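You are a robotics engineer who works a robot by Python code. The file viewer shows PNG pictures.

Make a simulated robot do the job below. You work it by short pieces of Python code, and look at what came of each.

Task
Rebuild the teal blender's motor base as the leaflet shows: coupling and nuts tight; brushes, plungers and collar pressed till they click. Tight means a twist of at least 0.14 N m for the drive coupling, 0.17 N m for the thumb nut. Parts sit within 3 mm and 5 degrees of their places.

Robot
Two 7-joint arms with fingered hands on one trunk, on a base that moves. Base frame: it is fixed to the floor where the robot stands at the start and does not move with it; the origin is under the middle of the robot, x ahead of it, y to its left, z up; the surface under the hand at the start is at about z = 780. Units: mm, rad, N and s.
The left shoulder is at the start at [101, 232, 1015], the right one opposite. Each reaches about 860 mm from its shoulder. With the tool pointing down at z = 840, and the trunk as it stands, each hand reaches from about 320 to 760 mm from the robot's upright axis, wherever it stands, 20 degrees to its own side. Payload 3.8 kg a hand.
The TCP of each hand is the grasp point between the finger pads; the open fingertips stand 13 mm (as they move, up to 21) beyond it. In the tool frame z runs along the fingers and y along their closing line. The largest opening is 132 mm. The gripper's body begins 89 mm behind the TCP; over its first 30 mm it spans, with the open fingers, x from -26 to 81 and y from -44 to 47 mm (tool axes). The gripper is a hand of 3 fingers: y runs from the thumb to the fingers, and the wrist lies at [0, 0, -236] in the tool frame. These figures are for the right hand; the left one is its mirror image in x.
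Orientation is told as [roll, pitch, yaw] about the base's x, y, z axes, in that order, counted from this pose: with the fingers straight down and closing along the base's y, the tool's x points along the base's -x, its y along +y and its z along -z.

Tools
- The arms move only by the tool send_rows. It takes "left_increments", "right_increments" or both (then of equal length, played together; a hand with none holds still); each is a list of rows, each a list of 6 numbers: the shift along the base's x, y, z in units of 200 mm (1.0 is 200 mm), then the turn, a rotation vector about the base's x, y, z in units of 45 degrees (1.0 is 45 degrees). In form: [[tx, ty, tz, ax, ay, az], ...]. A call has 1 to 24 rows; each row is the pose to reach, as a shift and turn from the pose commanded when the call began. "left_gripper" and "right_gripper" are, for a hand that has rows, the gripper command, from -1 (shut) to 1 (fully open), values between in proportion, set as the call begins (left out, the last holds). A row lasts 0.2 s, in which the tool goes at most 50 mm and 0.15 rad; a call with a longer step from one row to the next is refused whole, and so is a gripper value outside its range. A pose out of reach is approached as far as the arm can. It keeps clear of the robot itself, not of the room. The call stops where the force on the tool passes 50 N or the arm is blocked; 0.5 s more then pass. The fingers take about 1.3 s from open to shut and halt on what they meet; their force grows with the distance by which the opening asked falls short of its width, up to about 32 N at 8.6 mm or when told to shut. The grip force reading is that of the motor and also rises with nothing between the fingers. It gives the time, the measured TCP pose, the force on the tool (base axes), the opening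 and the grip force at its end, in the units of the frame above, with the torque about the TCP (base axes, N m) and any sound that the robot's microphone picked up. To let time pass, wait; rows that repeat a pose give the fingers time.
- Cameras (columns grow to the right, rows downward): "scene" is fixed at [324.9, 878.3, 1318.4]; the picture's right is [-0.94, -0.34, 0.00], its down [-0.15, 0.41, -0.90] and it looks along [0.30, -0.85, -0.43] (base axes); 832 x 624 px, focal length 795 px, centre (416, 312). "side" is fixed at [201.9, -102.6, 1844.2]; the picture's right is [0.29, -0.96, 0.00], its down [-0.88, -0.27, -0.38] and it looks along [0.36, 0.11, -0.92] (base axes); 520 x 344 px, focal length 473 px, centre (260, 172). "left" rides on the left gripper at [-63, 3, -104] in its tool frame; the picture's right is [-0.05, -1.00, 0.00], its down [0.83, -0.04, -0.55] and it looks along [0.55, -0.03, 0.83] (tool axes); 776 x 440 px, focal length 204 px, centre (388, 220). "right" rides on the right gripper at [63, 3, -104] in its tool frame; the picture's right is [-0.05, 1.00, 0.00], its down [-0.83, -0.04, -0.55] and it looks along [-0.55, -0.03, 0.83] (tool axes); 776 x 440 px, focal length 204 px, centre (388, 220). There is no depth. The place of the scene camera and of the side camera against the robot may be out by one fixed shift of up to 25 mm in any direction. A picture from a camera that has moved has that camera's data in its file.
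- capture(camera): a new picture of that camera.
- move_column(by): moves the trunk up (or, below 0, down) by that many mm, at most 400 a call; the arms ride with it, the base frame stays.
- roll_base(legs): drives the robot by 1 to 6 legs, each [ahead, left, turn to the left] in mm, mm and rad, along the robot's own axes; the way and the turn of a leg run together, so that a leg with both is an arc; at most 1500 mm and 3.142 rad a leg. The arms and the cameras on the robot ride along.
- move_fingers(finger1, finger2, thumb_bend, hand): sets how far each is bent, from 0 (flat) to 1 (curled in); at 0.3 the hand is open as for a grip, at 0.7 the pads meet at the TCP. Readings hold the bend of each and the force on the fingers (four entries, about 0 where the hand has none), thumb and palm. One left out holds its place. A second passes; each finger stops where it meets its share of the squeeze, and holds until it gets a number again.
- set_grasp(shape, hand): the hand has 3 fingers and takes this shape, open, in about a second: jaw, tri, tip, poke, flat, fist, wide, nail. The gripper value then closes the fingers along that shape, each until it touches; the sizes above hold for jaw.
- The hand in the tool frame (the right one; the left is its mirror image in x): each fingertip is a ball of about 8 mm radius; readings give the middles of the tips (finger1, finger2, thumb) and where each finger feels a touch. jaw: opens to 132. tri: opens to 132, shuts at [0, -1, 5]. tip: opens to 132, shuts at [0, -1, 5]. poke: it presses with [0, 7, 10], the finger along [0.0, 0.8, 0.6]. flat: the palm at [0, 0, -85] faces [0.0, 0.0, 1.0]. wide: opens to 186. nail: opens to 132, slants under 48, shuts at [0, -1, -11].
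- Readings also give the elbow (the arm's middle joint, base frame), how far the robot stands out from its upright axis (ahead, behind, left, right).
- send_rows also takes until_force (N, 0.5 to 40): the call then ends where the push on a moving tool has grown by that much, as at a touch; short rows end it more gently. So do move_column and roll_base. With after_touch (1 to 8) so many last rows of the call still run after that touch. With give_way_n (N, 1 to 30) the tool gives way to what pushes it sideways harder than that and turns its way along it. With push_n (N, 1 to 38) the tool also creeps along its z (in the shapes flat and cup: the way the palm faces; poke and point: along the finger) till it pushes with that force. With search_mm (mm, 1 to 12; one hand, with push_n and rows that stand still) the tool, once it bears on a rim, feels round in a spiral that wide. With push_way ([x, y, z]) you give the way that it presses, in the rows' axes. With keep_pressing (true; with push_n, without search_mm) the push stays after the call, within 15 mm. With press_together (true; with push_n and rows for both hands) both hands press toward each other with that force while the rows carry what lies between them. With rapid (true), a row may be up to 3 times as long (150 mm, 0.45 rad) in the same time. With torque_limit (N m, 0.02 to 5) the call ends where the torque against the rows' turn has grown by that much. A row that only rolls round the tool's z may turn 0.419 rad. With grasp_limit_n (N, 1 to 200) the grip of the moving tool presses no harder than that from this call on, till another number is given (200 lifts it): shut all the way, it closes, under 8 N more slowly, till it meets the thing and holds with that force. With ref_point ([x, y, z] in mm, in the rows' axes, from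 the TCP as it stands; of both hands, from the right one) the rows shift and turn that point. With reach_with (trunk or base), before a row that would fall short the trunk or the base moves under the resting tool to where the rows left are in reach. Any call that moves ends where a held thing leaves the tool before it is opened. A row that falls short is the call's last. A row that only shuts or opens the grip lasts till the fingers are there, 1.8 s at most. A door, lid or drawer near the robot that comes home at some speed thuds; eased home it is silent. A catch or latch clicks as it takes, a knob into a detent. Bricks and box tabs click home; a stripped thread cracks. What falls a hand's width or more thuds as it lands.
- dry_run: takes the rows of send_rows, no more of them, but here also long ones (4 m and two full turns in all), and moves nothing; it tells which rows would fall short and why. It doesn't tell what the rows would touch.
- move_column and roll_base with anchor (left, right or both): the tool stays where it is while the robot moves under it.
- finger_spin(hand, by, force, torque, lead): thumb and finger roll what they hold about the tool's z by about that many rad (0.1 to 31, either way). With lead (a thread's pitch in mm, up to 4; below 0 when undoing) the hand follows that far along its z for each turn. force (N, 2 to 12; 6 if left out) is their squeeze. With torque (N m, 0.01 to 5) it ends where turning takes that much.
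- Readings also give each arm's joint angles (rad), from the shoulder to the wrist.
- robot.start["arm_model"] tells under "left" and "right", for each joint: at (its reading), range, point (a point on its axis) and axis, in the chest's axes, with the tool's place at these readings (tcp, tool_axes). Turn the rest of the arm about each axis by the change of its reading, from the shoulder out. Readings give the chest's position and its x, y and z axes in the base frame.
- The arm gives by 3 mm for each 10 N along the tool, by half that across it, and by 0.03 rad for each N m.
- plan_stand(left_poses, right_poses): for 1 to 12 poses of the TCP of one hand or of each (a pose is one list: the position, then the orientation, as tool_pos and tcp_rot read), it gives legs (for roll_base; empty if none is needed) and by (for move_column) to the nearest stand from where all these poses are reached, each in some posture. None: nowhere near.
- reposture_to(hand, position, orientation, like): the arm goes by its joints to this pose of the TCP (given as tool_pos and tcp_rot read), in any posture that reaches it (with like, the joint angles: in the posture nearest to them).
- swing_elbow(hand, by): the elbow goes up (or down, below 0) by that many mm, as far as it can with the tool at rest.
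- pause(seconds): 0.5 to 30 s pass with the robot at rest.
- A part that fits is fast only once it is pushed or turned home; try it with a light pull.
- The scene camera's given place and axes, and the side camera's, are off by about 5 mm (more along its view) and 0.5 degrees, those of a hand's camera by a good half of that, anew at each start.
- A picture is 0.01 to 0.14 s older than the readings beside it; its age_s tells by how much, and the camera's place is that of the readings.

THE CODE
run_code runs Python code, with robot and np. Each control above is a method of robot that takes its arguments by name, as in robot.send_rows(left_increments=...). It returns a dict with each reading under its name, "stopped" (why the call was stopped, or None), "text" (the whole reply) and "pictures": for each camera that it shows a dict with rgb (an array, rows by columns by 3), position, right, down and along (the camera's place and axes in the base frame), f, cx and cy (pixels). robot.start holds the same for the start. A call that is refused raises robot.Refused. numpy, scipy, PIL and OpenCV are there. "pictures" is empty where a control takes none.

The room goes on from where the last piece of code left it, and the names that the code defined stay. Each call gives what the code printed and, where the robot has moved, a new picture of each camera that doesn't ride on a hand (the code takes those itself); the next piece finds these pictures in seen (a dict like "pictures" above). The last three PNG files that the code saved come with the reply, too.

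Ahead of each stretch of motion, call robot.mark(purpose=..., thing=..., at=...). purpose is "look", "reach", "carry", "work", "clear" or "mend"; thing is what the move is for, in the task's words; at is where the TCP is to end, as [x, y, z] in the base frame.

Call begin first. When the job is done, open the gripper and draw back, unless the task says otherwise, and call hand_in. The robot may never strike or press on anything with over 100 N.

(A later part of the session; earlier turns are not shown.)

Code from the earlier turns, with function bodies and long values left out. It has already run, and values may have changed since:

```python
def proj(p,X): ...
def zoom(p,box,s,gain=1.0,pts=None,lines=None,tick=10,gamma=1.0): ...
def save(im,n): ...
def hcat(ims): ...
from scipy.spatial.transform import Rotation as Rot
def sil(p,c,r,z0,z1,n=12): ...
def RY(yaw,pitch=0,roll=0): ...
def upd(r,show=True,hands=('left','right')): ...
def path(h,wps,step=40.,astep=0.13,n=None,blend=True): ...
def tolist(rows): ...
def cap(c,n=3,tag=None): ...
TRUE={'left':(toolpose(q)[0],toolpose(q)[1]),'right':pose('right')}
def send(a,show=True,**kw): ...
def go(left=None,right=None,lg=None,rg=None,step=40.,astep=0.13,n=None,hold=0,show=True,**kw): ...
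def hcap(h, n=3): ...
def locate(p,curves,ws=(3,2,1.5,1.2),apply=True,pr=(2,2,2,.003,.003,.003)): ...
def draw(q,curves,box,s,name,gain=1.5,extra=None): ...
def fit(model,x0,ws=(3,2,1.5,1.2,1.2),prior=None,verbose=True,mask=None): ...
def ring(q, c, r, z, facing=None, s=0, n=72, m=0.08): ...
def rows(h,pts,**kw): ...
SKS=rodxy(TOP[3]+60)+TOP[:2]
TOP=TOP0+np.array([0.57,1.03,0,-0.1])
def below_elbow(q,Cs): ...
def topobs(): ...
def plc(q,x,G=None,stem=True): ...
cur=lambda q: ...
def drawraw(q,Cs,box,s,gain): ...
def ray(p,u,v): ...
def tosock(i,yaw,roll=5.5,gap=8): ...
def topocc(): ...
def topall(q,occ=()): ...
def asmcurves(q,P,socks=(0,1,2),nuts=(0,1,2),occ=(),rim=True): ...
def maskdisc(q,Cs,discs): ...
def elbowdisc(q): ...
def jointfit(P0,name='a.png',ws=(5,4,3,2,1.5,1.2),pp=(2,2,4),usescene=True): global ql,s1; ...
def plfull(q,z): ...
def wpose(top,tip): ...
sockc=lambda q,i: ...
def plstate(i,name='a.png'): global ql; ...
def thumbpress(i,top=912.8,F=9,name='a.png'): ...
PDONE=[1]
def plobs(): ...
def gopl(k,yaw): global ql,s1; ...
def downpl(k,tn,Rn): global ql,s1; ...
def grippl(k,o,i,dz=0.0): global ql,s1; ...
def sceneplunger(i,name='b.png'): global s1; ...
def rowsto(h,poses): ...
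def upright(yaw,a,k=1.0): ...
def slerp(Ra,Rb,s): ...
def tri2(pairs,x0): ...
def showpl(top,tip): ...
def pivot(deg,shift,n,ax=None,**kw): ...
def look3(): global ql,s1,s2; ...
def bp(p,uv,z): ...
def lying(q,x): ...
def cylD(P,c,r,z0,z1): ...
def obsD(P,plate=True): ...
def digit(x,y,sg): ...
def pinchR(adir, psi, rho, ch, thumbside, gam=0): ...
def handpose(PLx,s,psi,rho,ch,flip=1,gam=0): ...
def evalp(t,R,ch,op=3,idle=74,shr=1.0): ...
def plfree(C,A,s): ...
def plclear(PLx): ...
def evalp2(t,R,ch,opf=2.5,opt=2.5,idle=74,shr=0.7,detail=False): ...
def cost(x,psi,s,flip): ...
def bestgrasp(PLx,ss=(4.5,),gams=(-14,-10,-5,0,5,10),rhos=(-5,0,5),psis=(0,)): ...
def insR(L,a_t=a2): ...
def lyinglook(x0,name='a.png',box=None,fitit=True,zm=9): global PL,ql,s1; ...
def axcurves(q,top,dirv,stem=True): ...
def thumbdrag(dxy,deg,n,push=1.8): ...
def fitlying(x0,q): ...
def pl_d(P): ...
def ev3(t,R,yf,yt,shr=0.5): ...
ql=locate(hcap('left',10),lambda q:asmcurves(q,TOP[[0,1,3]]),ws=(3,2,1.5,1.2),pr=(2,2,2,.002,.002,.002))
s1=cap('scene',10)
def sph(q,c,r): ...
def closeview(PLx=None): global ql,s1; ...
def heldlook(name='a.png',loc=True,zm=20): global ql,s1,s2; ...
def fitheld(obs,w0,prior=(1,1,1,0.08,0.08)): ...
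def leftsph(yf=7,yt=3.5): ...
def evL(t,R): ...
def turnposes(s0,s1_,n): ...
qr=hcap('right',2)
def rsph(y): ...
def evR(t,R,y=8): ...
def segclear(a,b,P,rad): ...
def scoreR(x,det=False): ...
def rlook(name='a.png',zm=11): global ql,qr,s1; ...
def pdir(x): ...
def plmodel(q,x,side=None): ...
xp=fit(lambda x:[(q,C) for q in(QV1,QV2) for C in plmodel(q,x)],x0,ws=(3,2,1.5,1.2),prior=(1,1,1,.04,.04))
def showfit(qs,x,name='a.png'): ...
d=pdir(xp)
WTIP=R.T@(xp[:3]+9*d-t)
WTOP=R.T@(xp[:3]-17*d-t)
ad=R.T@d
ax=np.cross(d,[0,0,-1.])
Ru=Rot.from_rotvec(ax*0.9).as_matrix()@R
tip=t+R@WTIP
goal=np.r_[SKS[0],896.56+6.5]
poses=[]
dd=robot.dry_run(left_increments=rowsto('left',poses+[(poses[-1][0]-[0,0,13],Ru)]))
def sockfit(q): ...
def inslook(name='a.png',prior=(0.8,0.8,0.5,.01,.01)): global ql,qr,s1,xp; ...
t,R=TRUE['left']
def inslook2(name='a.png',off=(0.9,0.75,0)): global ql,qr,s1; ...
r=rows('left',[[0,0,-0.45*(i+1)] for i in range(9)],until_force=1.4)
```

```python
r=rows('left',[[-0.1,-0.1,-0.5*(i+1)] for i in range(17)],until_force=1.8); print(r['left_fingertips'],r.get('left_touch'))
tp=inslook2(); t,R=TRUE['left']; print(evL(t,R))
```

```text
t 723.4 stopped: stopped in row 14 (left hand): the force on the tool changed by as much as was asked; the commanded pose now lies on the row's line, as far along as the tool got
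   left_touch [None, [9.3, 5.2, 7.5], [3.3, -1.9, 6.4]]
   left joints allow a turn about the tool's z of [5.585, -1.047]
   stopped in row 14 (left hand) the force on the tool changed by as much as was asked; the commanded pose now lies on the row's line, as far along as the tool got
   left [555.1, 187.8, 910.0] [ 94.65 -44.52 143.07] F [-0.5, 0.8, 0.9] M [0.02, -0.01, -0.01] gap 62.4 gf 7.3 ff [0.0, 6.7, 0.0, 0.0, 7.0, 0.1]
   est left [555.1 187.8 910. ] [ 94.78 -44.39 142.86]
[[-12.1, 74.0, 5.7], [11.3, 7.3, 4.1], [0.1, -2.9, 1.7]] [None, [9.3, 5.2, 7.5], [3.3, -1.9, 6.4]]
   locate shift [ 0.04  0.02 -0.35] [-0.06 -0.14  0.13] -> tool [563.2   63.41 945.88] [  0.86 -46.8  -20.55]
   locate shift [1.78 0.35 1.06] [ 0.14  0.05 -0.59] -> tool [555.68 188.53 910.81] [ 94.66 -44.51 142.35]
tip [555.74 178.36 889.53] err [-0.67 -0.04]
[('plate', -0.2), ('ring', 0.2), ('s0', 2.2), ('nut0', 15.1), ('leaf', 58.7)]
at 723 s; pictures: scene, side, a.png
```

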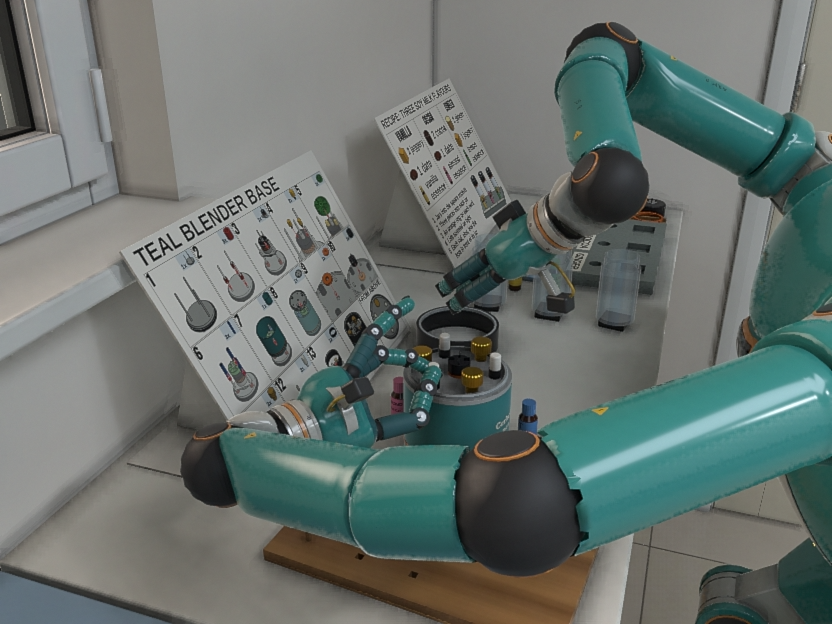

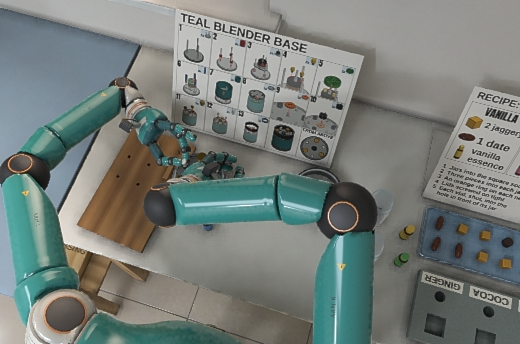

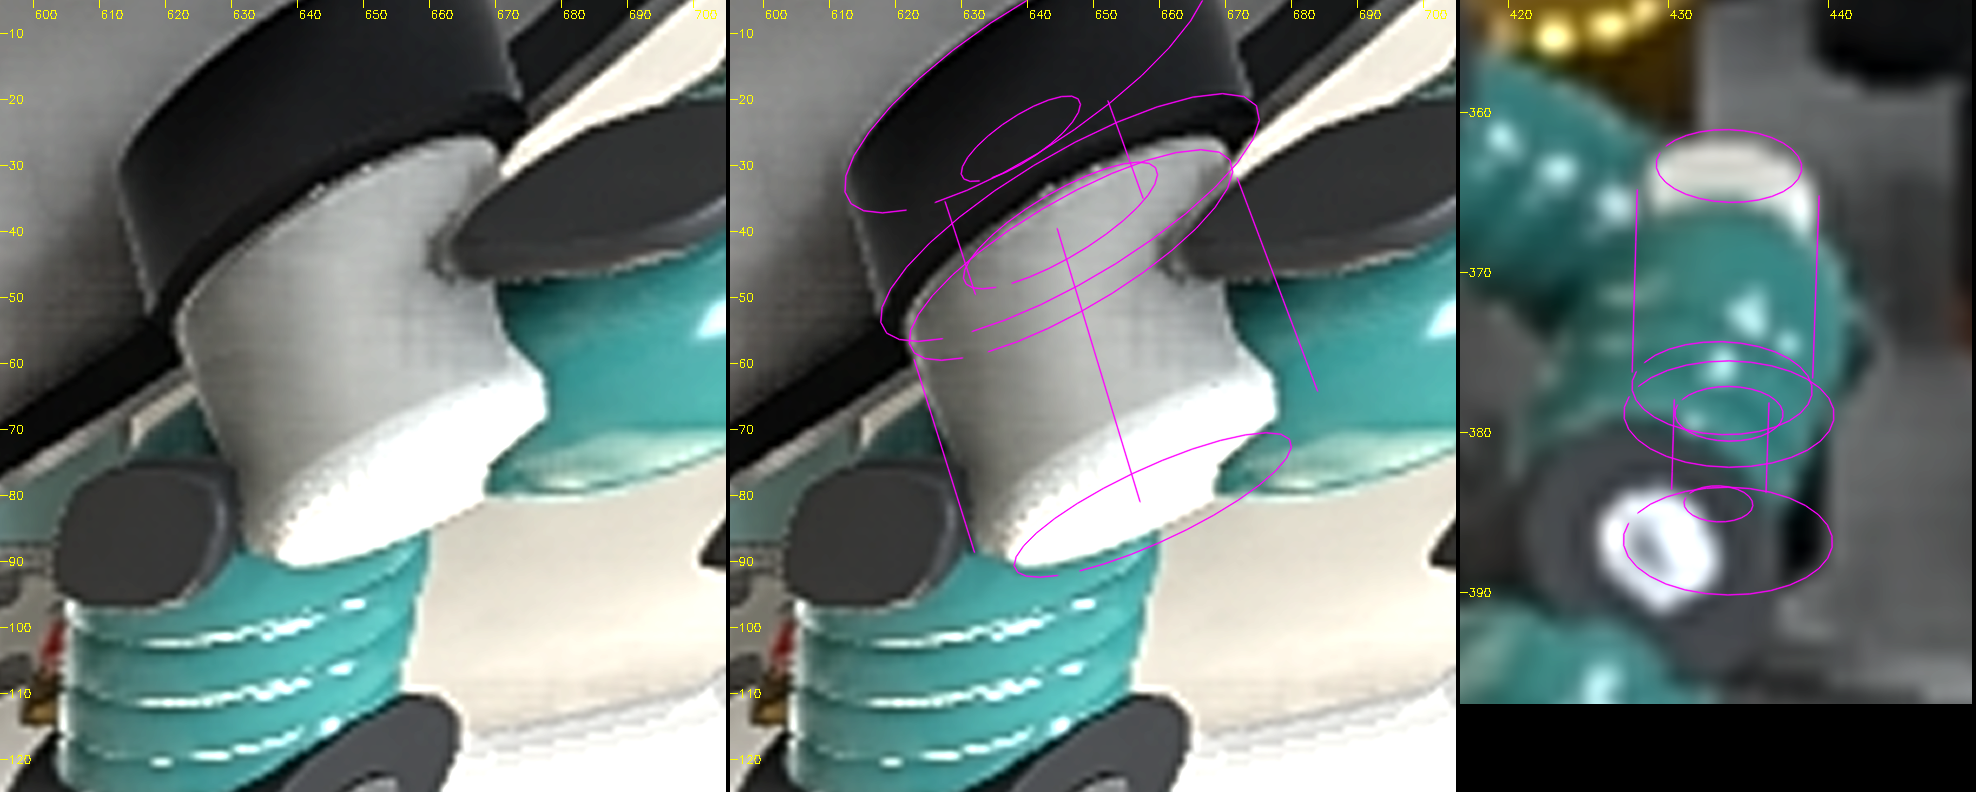

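```python
r=rows('left',[[0,0,-0.45*(i+1)] for i in range(8)],until_force=4.0); print(r['left_fingertips'],r.get('left_touch'))
tp=inslook2(); t,R=TRUE['left']; print(evL(t,R))
```

```text
t 725.8 stopped: stopped in row 8 (left hand): the force on the tool changed by as much as was asked; the commanded pose now lies on the row's line, as far along as the tool got
   left_touch [None, [8.5, 5.7, 8.4], [3.4, -2.6, 6.9]]
   left joints allow a turn about the tool's z of [5.585, -1.047]
   heard snap
   stopped in row 8 (left hand) the force on the tool changed by as much as was asked; the commanded pose now lies on the row's line, as far along as the tool got
   left [555.1, 186.9, 908.6] [ 94.54 -44.52 143.07] F [-0.4, -1.2, 1.4] M [0.01, 0.0, 0.0] gap 61.9 gf 6.8 ff [0.0, 7.3, 0.0, 0.0, 7.5, 0.0]
   est left [555.1 186.9 908.6] [ 94.66 -44.51 142.35]
[[-12.1, 74.0, 5.7], [11.6, 8.0, 3.3], [0.0, -2.1, 2.1]] [None, [8.5, 5.7, 8.4], [3.4, -2.6, 6.9]]
   locate shift [-0.04 -0.26 -0.01] [0.02 0.01 0.07] -> tool [563.21  63.28 945.83] [  0.89 -46.78 -20.5 ]
   locate shift [-0.11  1.32  0.86] [ 0.08 -0.01 -0.  ] -> tool [554.99 188.28 909.3 ] [ 94.57 -44.56 142.42]
tip [555.05 178.14 888.  ] err [0.02 0.17]
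[('plate', -1.5), ('ring', -1.1), ('s0', 1.1), ('nut0', 15.1), ('leaf', 58.6)]
at 726 s; pictures: scene, side, a.png
```

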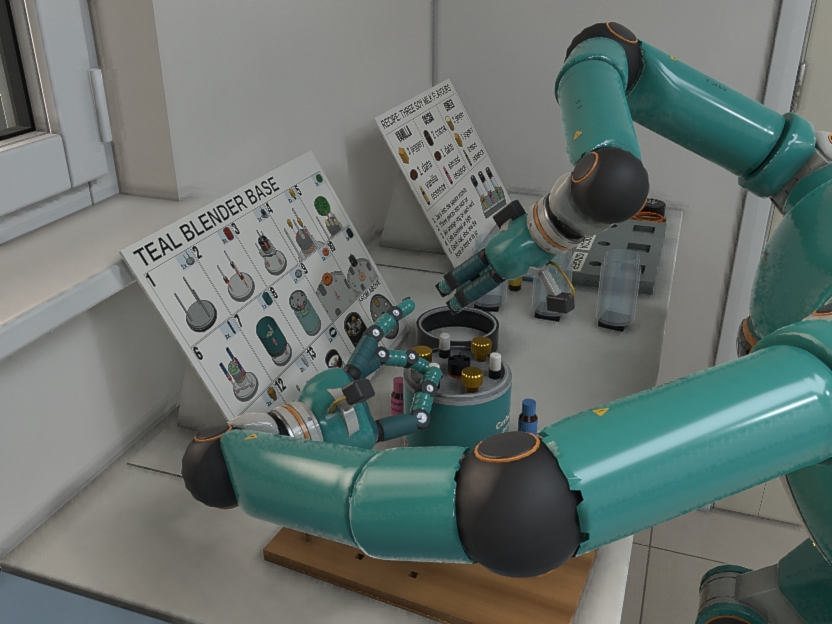

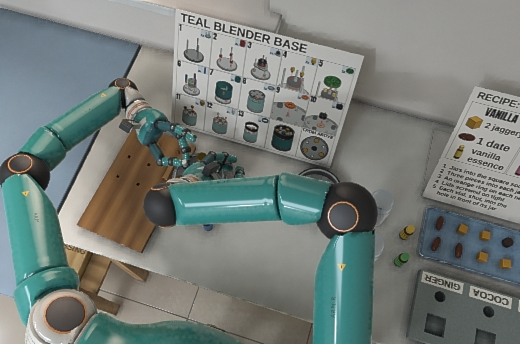

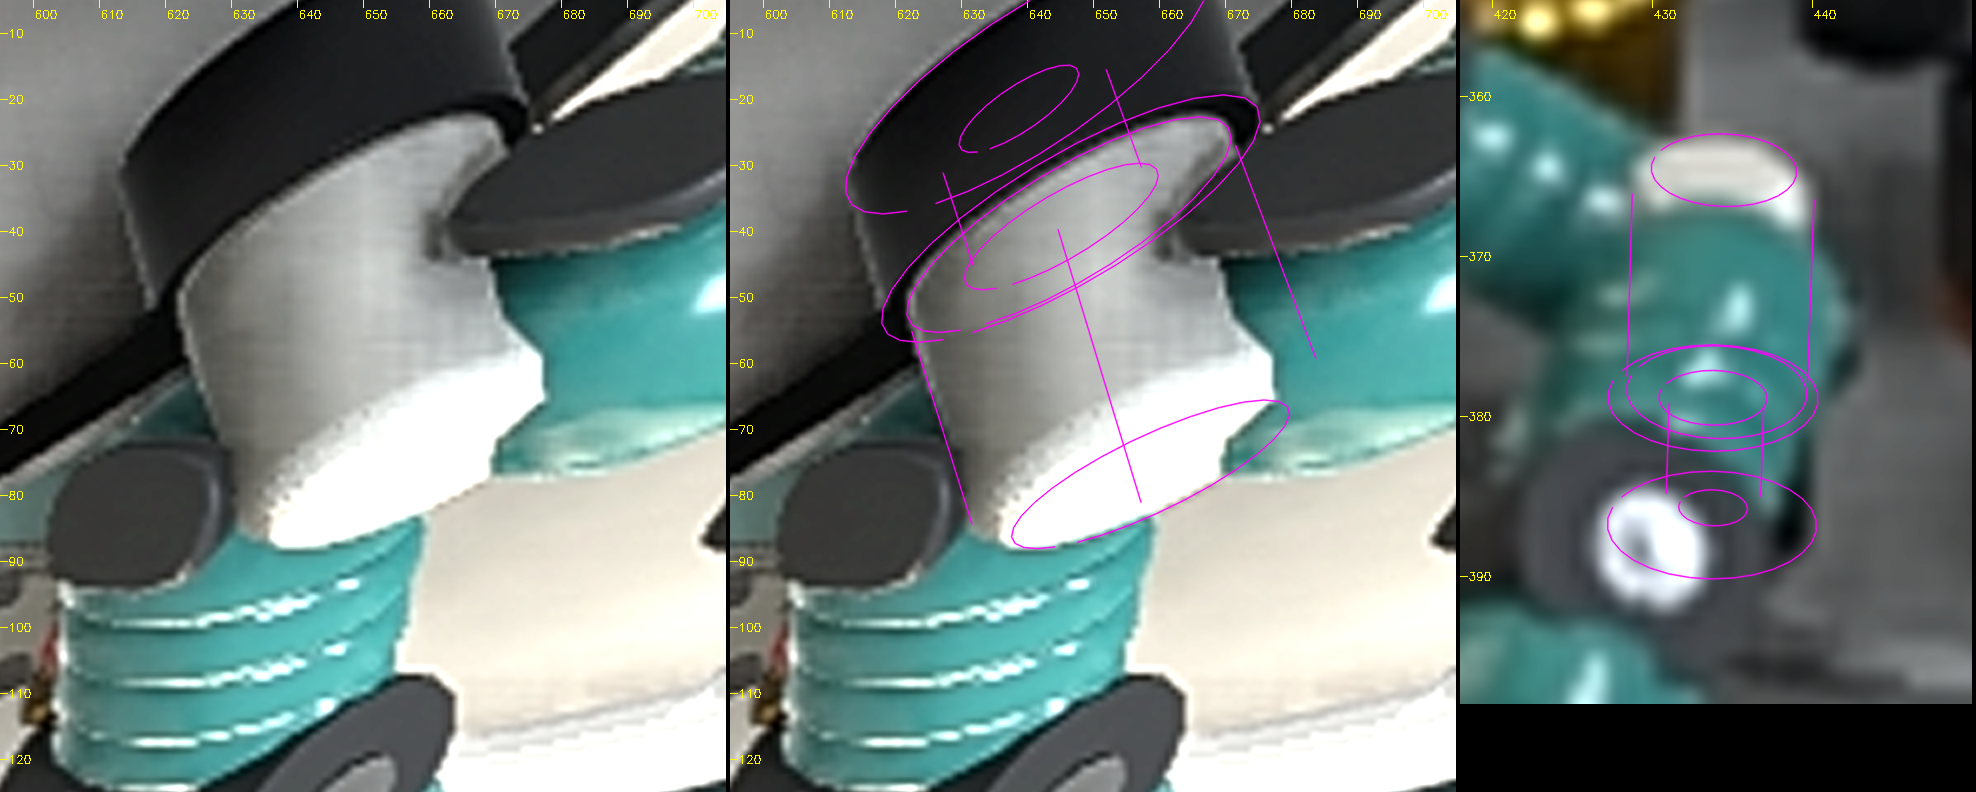

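```python
r=rows('left',[[0,0,0.4*(i+1)] for i in range(8)],until_force=2.6); print(r['left_fingertips'],r.get('left_touch'))
tp=inslook2()
```

```text
t 727.6 stopped: stopped in row 7 (left hand): the force on the tool changed by as much as was asked; the commanded pose now lies on the row's line, as far along as the tool got
   left_touch [None, [7.7, 4.6, 9.4], [2.8, -2.1, 5.8]]
   left joints allow a turn about the tool's z of [5.585, -1.047]
   stopped in row 7 (left hand) the force on the tool changed by as much as was asked; the commanded pose now lies on the row's line, as far along as the tool got
   left [555.5, 188.2, 909.8] [ 94.54 -44.52 143.07] F [-1.3, 0.0, -0.6] M [0.01, 0.02, 0.04] gap 62.8 gf 8.1 ff [0.0, 8.5, 0.0, 0.1, 7.6, 0.0]
   est left [555.5 188.2 909.8] [ 94.57 -44.56 142.42]
[[-12.1, 74.0, 5.7], [12.3, 6.9, 3.9], [0.0, -3.3, 1.6]] [None, [7.7, 4.6, 9.4], [2.8, -2.1, 5.8]]
   locate shift [-0.02  0.13  0.07] [-0.01 -0.01 -0.06] -> tool [563.15  63.27 945.92] [  0.87 -46.8  -20.55]
   locate shift [ 0.   -0.12  0.26] [ 0.02 -0.02 -0.04] -> tool [555.45 188.12 910.  ] [ 94.52 -44.56 142.41]
tip [555.51 177.99 888.7 ] err [-0.44  0.32]
at 728 s; pictures: scene, side, a.png
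```

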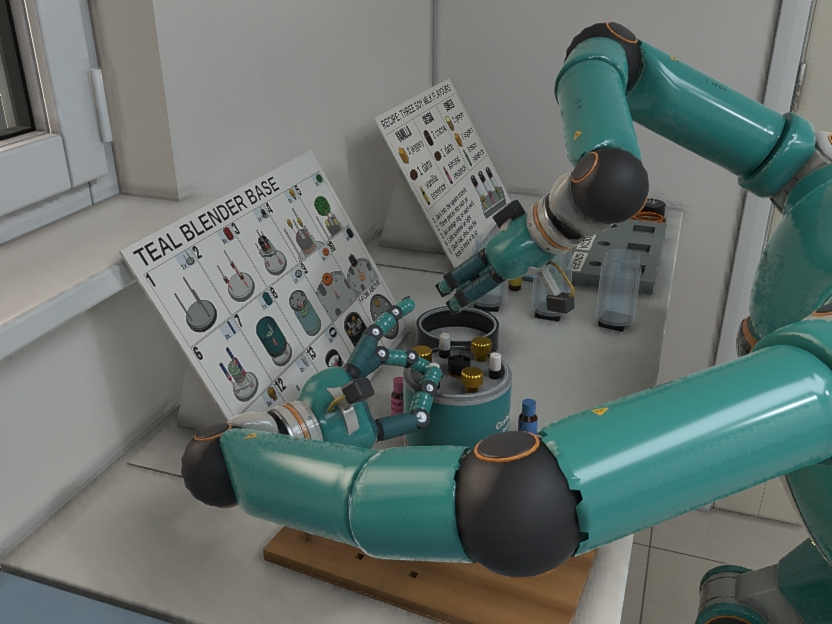

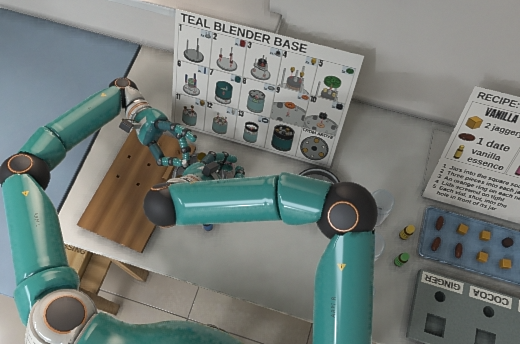

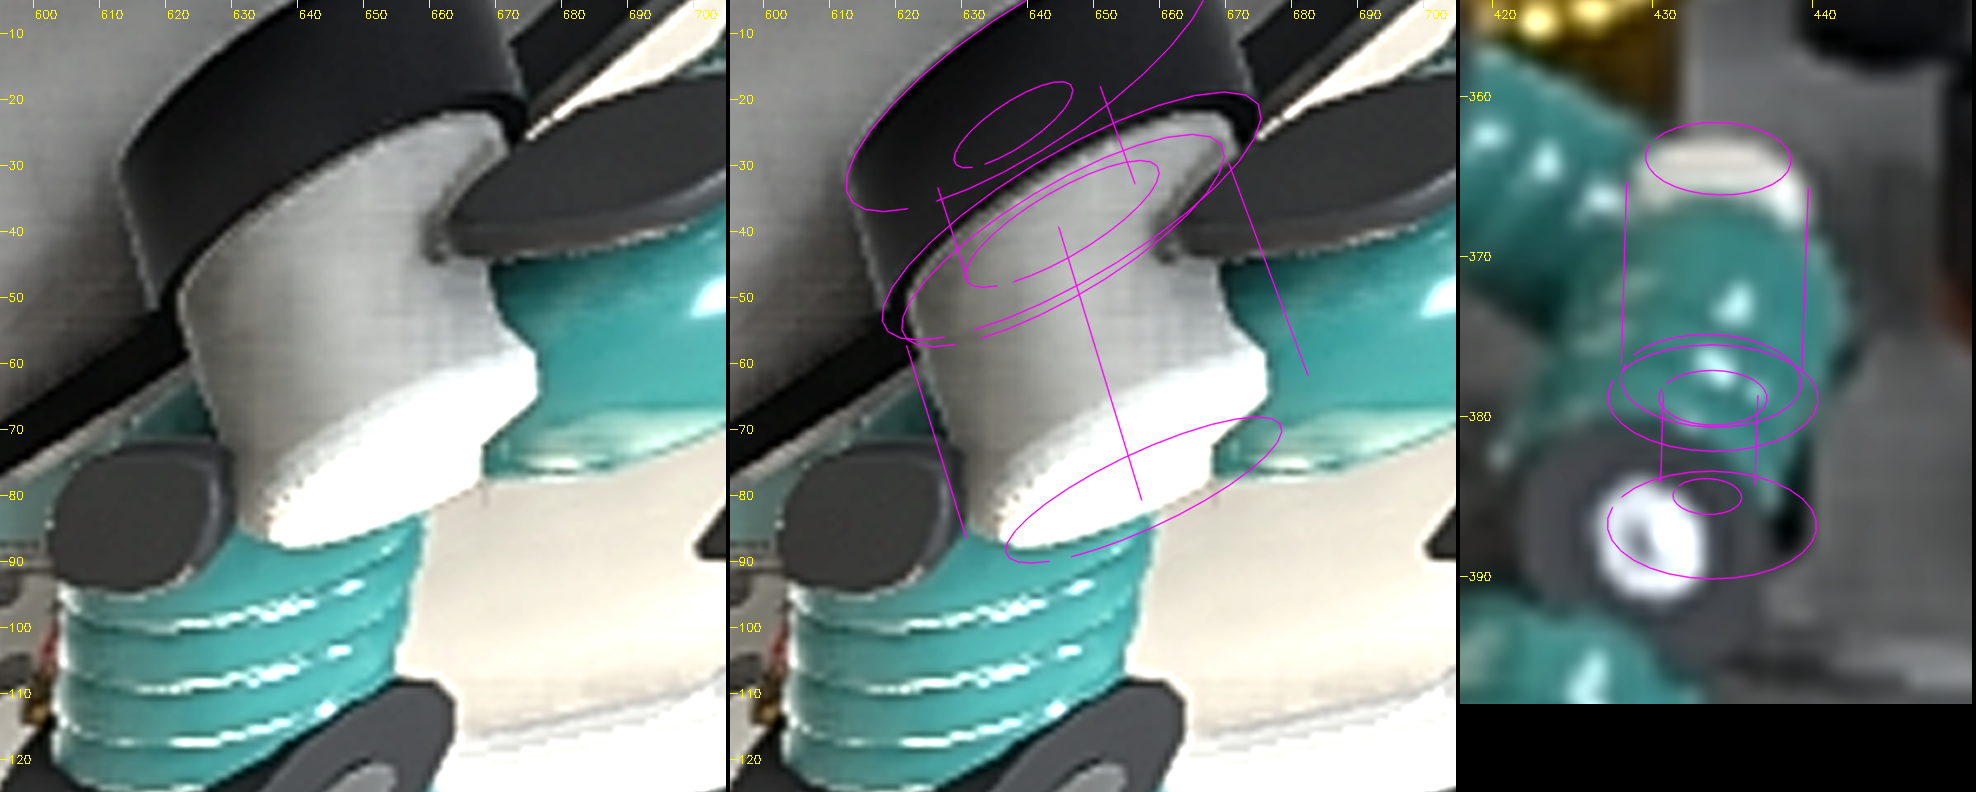

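```python
PDONE.append(0); t,R=TRUE['left']; robot.mark(purpose='clear',thing='plunger',at=[float(t[0]+8),float(t[1]+22),float(t[2]+30)])
r=robot.move_fingers(finger2=0.64,thumb_bend=0.712,hand='left'); upd(r,True,['left']); print(r['left_fingertips'],r['left_bend'],r.get('left_touch'))
e1=np.array([np.cos(np.radians(146)),np.sin(np.radians(146)),0]); e2=np.array([np.cos(np.radians(56)),np.sin(np.radians(56)),0]); ez=np.array([0,0,1.])
pts=[1.5*e1+0.5*e2+0.7*ez,3*e1+2*e2+2*ez,4*e1+6*e2+5*ez,4*e1+13*e2+11*ez,4*e1+20*e2+20*ez,4*e1+24*e2+30*ez]
r=rows('left',pts,until_force=3.0); print(r.get('left_touch'))
qr=sockfit(hcap('right',6)); s1=cap('scene',8)
x5=[axcurves(qr,np.r_[SKS[0],913.5],[0,0.0001,-1])]
save(hcat([zoom(qr,(595,5,705,125),6.6,1.3),zoom(s1,(400,325,520,405),9,1.4)]),'a.png')
```

```text
t 728.9 stopped: None
   left_mean force [0.13, 0.62, 0.18]
   left_touch [None, None, [4.4, -4.1, 5.8]]
   right_mean force [0.11, -0.04, 0.03]
   left [554.7, 187.2, 909.5] [ 94.54 -44.52 143.07] F [-1.0, 0.4, -0.7] M [0.01, -0.01, 0.0] gap 67.7 gf 0.8 ff [0.0, 0.0, 0.0, 0.0, 0.7, 0.1]
[[-12.1, 74.0, 5.7], [11.8, 16.3, 4.7], [-0.8, -7.5, 3.5]] [0.3, 0.65, 0.71] [None, None, [4.4, -4.1, 5.8]]
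t 731.1 stopped: None
   left joints allow a turn about the tool's z of [5.585, -1.047]
   left [566.0, 208.7, 940.4] [ 94.54 -44.4  143.07] F [0.3, -0.6, 0.2] M [-0.02, 0.01, -0.01] gap 67.3 gf 0.0 ff [0.0, 0.0, 0.0, 0.0, 0.1, 0.1]
   est left [565.58 210.15 940.03] [ 94.52 -44.55 142.45]
None
   locate shift [ 0.05  0.09 -0.02] [ 0.01  0.04 -0.05] -> tool [563.14  63.26 945.82] [  0.87 -46.76 -20.59]
at 731 s; pictures: scene, side, a.png
```

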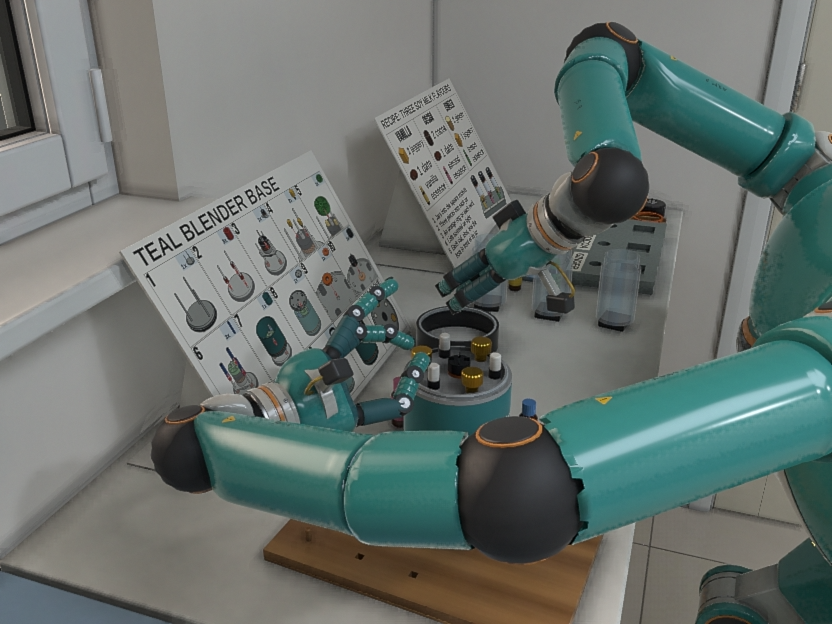

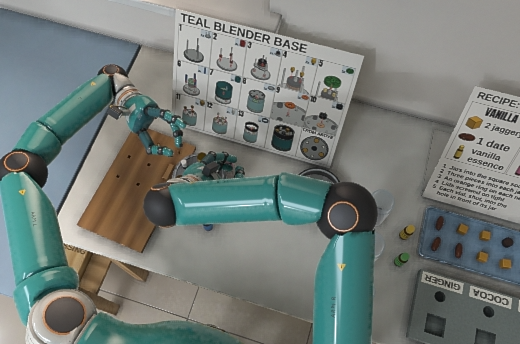

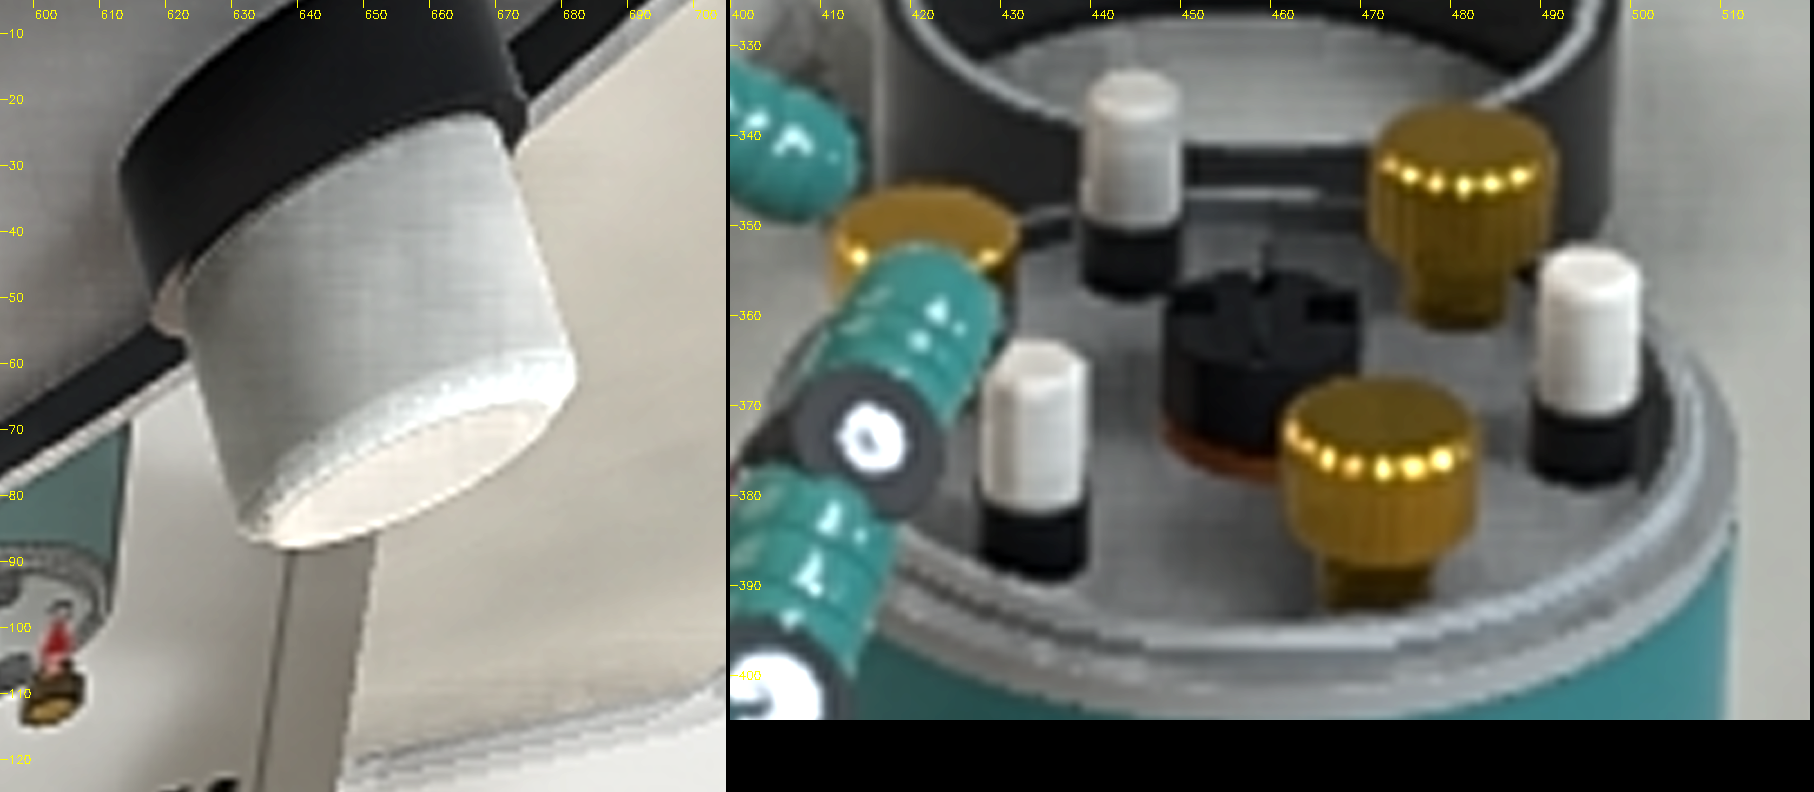

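```python
tl,Rl=TRUE['left']; tr,Rr=TRUE['right']
RLp=slerp(Rl,RY(140),0.2)
WL=[(tl+[-8,30,12],slerp(Rl,RLp,0.2)),(np.array([480,345,950.]),RLp)]
RC=RY(5); WR=[(tr+[8,-25,18],slerp(Rr,RC,0.15)),(np.array([603,-70,955.]),slerp(Rr,RC,0.7)),(np.array([613.5,-116,915.]),RC),(np.array([613.5,-118,868.]),RC)]
P_=[(tr,Rr)]+WR
for (a,Ra),(b,Rb),y in zip(P_[:-1],P_[1:],(40,74,74,74)):
    print([(round(e[0]),e[1]) for e in [evR(a+(b-a)*s,slerp(Ra,Rb,s),y) for s in np.linspace(0,1,5)]])
n=16
d=robot.dry_run(left_increments=tolist(path('left',WL,40.,0.13,n=n)),right_increments=tolist(path('right',WR,40.,0.13,n=n))); print(d['text'][:400])
print(len(path('right',WR,30.,0.12)))
```

```text
[(13, 'p2'), (18, 'p2'), (25, 'p2'), (31, 'p2'), (38, 'p2')]
[(33, 'p2'), (37, 'p2'), (52, 'p2'), (74, 'p2'), (87, 'j3')]
[(87, 'j3'), (72, 'j3'), (57, 'j3'), (42, 'j3'), (28, 'j3')]
[(28, 'j3'), (24, 'j3'), (24, 'j3'), (23, 'j3'), (23, 'j3')]
left hand would fall short: row 8, 9, 10, 11, 12, 13, 14, 15, 16 (row 8: joint 6 at its end (1 is at the shoulder); short by 11.0 mm and 0.035 rad; no clear posture reaches the last pose from here; it does with the base 100.0 mm ahead and 0.0 to the left; it does with the tool turned by [0.192, -0.175, 0.035] rad about the base axes; with reach_with the robot looks for a place from which the rows 
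11
at 731 s; pictures: scene, side
```

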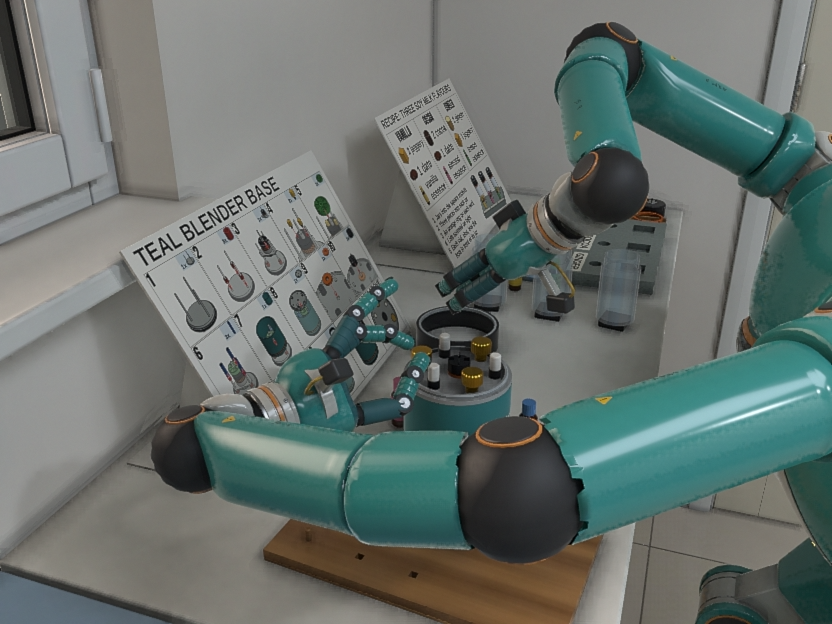

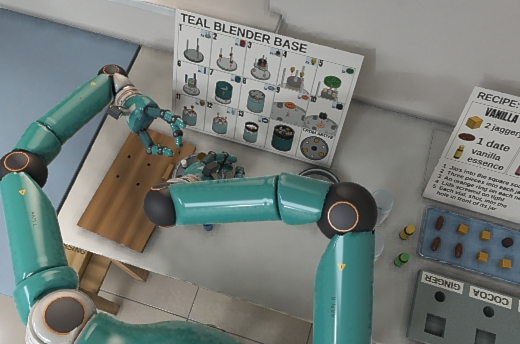

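```python
Rz60=Rot.from_euler('z',65,degrees=True).as_matrix(); RLp=Rz60@slerp(Rl,RY(140),0.12)
WL=[(tl+[-8,30,10],slerp(Rl,RLp,0.18)),(np.array([480,350,930.]),RLp)]
n=15
d=robot.dry_run(left_increments=tolist(path('left',WL,40.,0.13,n=n)),right_increments=tolist(path('right',WR,40.,0.13,n=n))); print(d['text'][:400])
print([evL(tl+np.array(p[:3])*200,Rot.from_rotvec(np.array(p[3:])*np.pi/4).as_matrix()@Rl)[0] for p in path('left',WL,40.,0.13,n=n)], WL[-1][0]+RLp@np.array([0,0,-236.]))
if 'every row' in d['text'] and 'fall short' not in d['text']:
    robot.mark(purpose='reach',thing='collar',at=[613.5,-118.,805.])
    r=go(left=WL,right=WR,lg=132,rg=132,n=n,grasp_limit_n=200)
    qr=hcap('right',6); s1=cap('scene',6); s2=cap('side',6)
    save(zoom(qr,(220,40,560,300),5,1.2),'a.png')
```

```text
every row is in reach
left fingertips at the last pose, as now bent (base frame): [[521.0, 354.0, 993.0], [501.0, 354.0, 935.0], [477.0, 344.0, 923.0]]
right fingertips at the last pose, as now bent (base frame): [[600.0, -109.0, 864.0], [624.0, -107.0, 865.0], [614.0, -130.0, 866.0]]
[('p0', 27.1), ('p0', 34.8), ('p0', 44.5), ('p0', 52.9), ('p0', 61.2), ('p0', 70.6), ('plate', 79.0), ('plate', 86.8), ('plate', 95.6), ('table', 103.7), ('table', 103.2), ('table', 101.7), ('table', 100.1), ('table', 98.7), ('table', 98.0)] [376.93 559.72 960.16]
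t 734.6 stopped: None
   left joints allow a turn about the tool's z of [5.236, -1.571]
   right joints allow a turn about the tool's z of [3.665, -2.443]
   left [479.4, 349.2, 929.5] [  80.9   -39.76 -147.31] F [-0.4, 0.2, -0.3] M [0.0, 0.01, 0.0] gap 130.8 gf 0.1 ff [0.0, 0.1, 0.1, 0.0, 0.0, 0.1]
   right [613.0, -120.2, 868.5] [-0.69 -0.52  4.76] F [-1.0, -0.9, -0.5] M [-0.01, -0.03, -0.02] gap 131.9 gf 0.0 ff [0.0, 0.0, 0.1, 0.0, 0.0, 0.1]
   est left [479.76 349.68 929.8 ] [  80.61  -39.77 -147.52]
   est right [ 613.3  -118.88  868.2 ] [-0.28 -0.21  4.9 ]
at 735 s; pictures: scene, side, a.png
```

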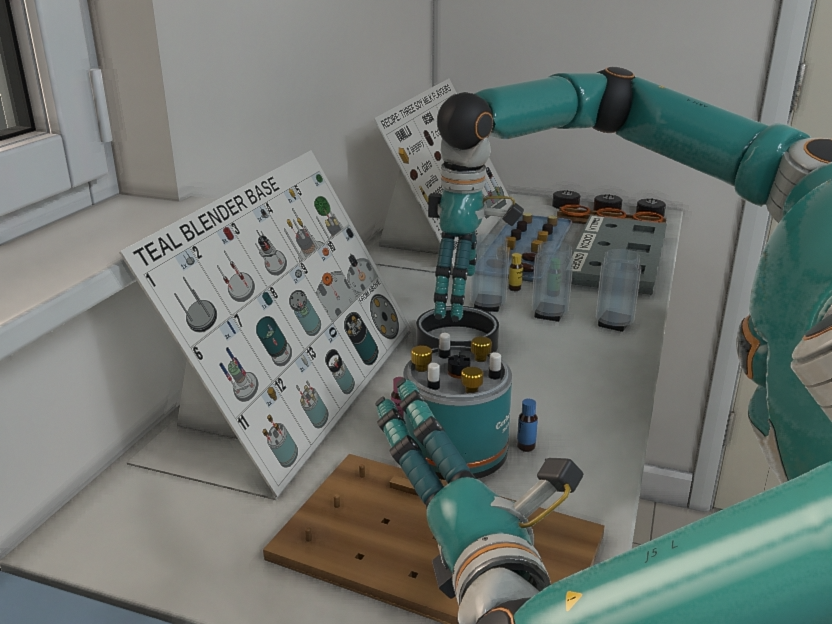

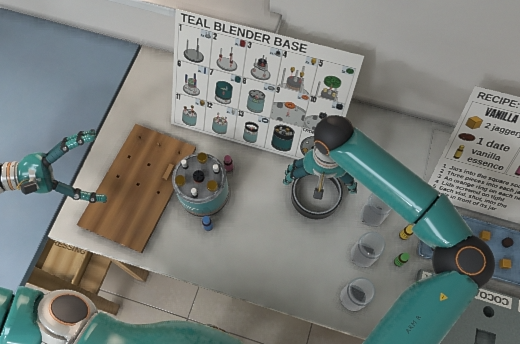

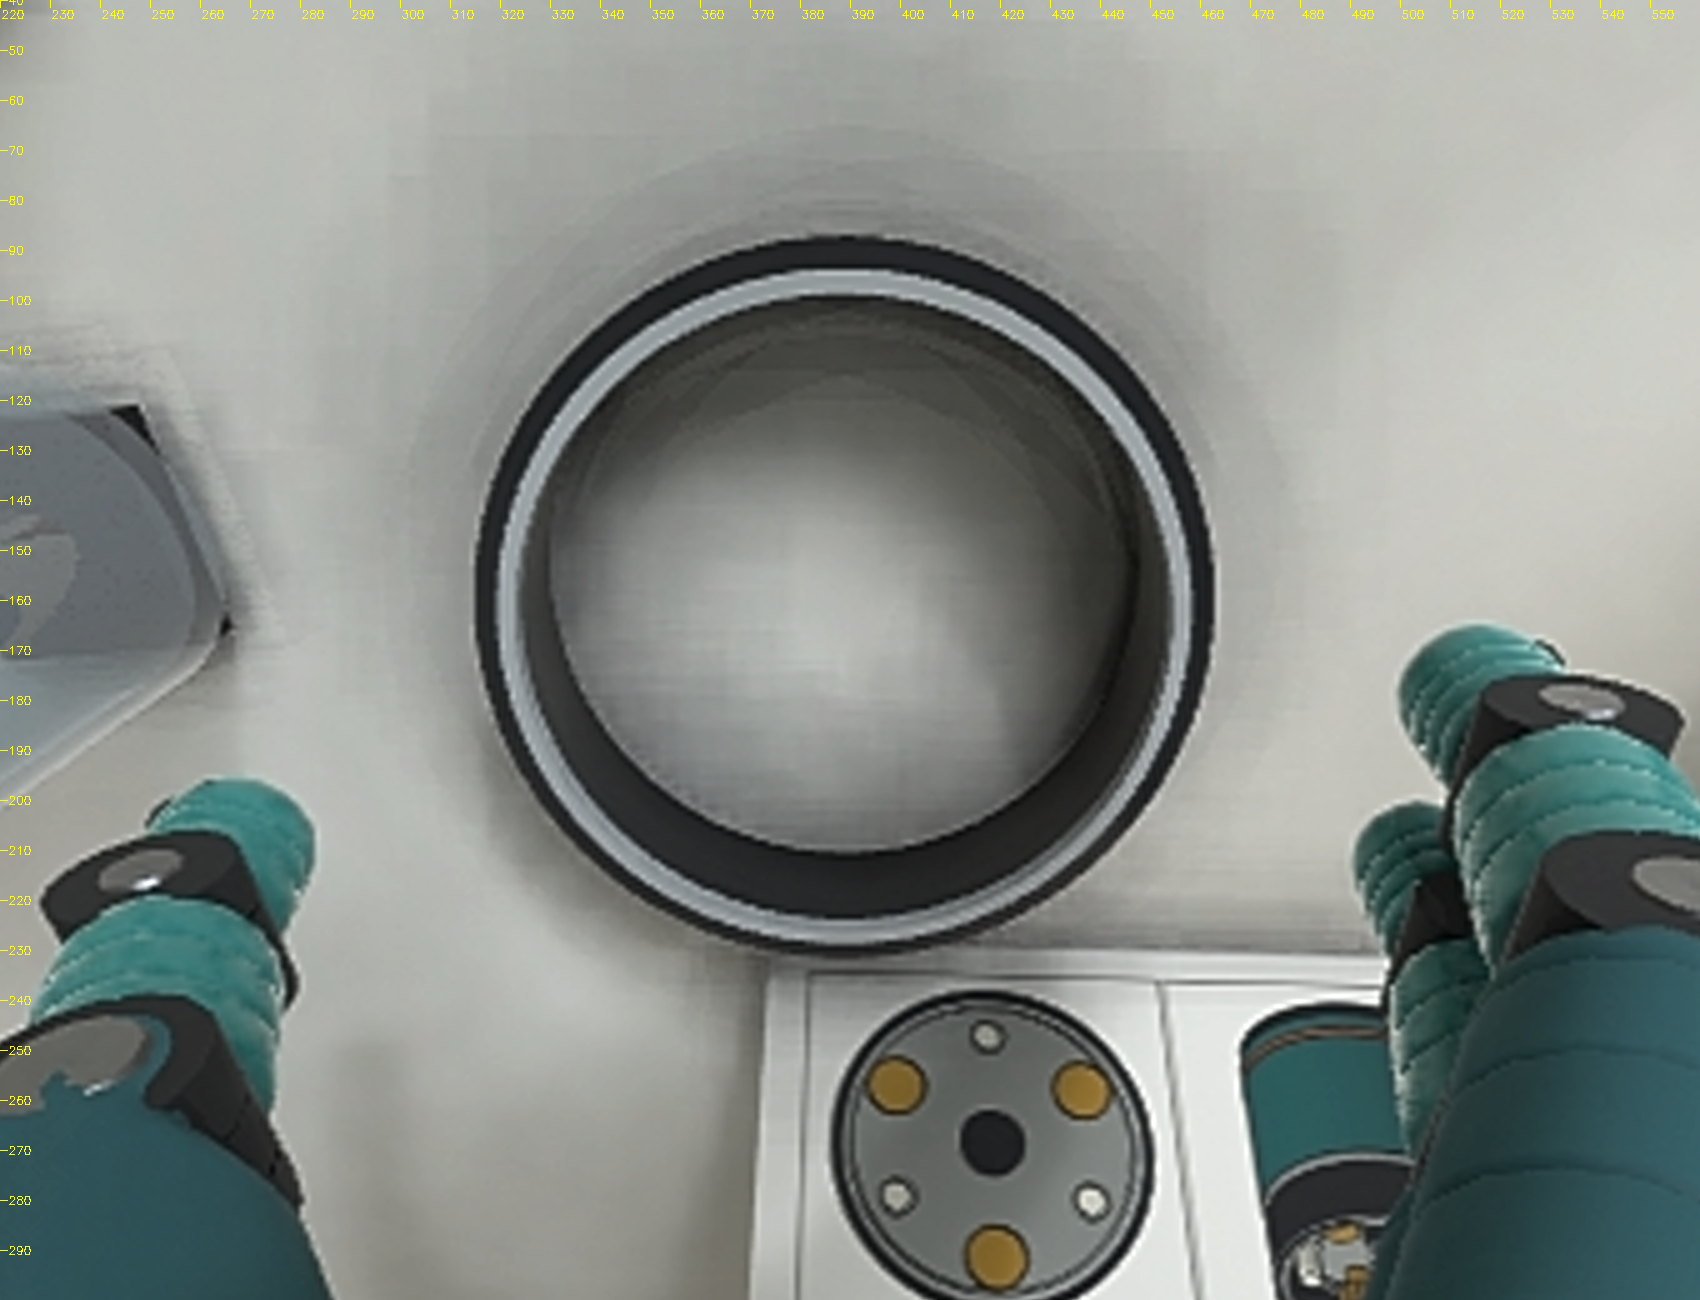

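```python
def colc(q,x,G,full=True):
    ro,rm,rl,ri,H=G; c=x[:2]; zb=x[2]; zt=zb+H
    o=[ring(q,c,rm,zt,None,0,90),ring(q,c,ro,zt,False,0,70,m=0.15),ring(q,c,rl,zt,True,0,50,m=0.25)]
    if full: o+=[ring(q,c,ri,zb,False,0,70,m=0.12)]
    return o
def sccol(q,x,G):
    ro,rm,rl,ri,H=G; c=x[:2]; zb=x[2]; zt=zb+H
    return [ring(q,c,rm,zt,None,0,90),ring(q,c,ro,zt,False,0,70,m=0.15)]+sil(q,c,ro,zb+12,zt-2,8)
x0=np.array([614,-118,58.8,55.2,52.2,55.5,33.])
xc=fit(lambda x:[(qr,C) for C in colc(qr,np.r_[x[:2],780],x[2:])],x0,ws=(5,4,3,2,1.5,1.2),prior=(3,3,1,1,1,1,4))
xs=fit(lambda x:[(s1,C) for C in sccol(s1,np.r_[x[:2],780],x[2:])],xc,ws=(3,2,1.5,1.2),prior=(3,3,1,1,1,1,2))
u=proj(s1,np.r_[xc[:2],800])
save(hcat([draw(qr,colc(qr,np.r_[xc[:2],780],xc[2:]),(300,75,475,245),5.5,None,1.3),draw(s1,sccol(s1,np.r_[xc[:2],780],xc[2:])+[ring(s1,xc[:2],xc[2],780,None,0,60)],(u[0]-52,u[1]-45,u[0]+52,u[1]+45),9.5,None,1.4)]),'a.png')
```

```text
fit [ 614.09 -117.85   59.11   55.56   52.67   56.05   34.66] n 205 medres 0.13
fit [ 614.57 -117.71   59.26   56.56   52.67   56.05   34.95] n 132 medres 0.22
at 735 s; pictures: a.png
```

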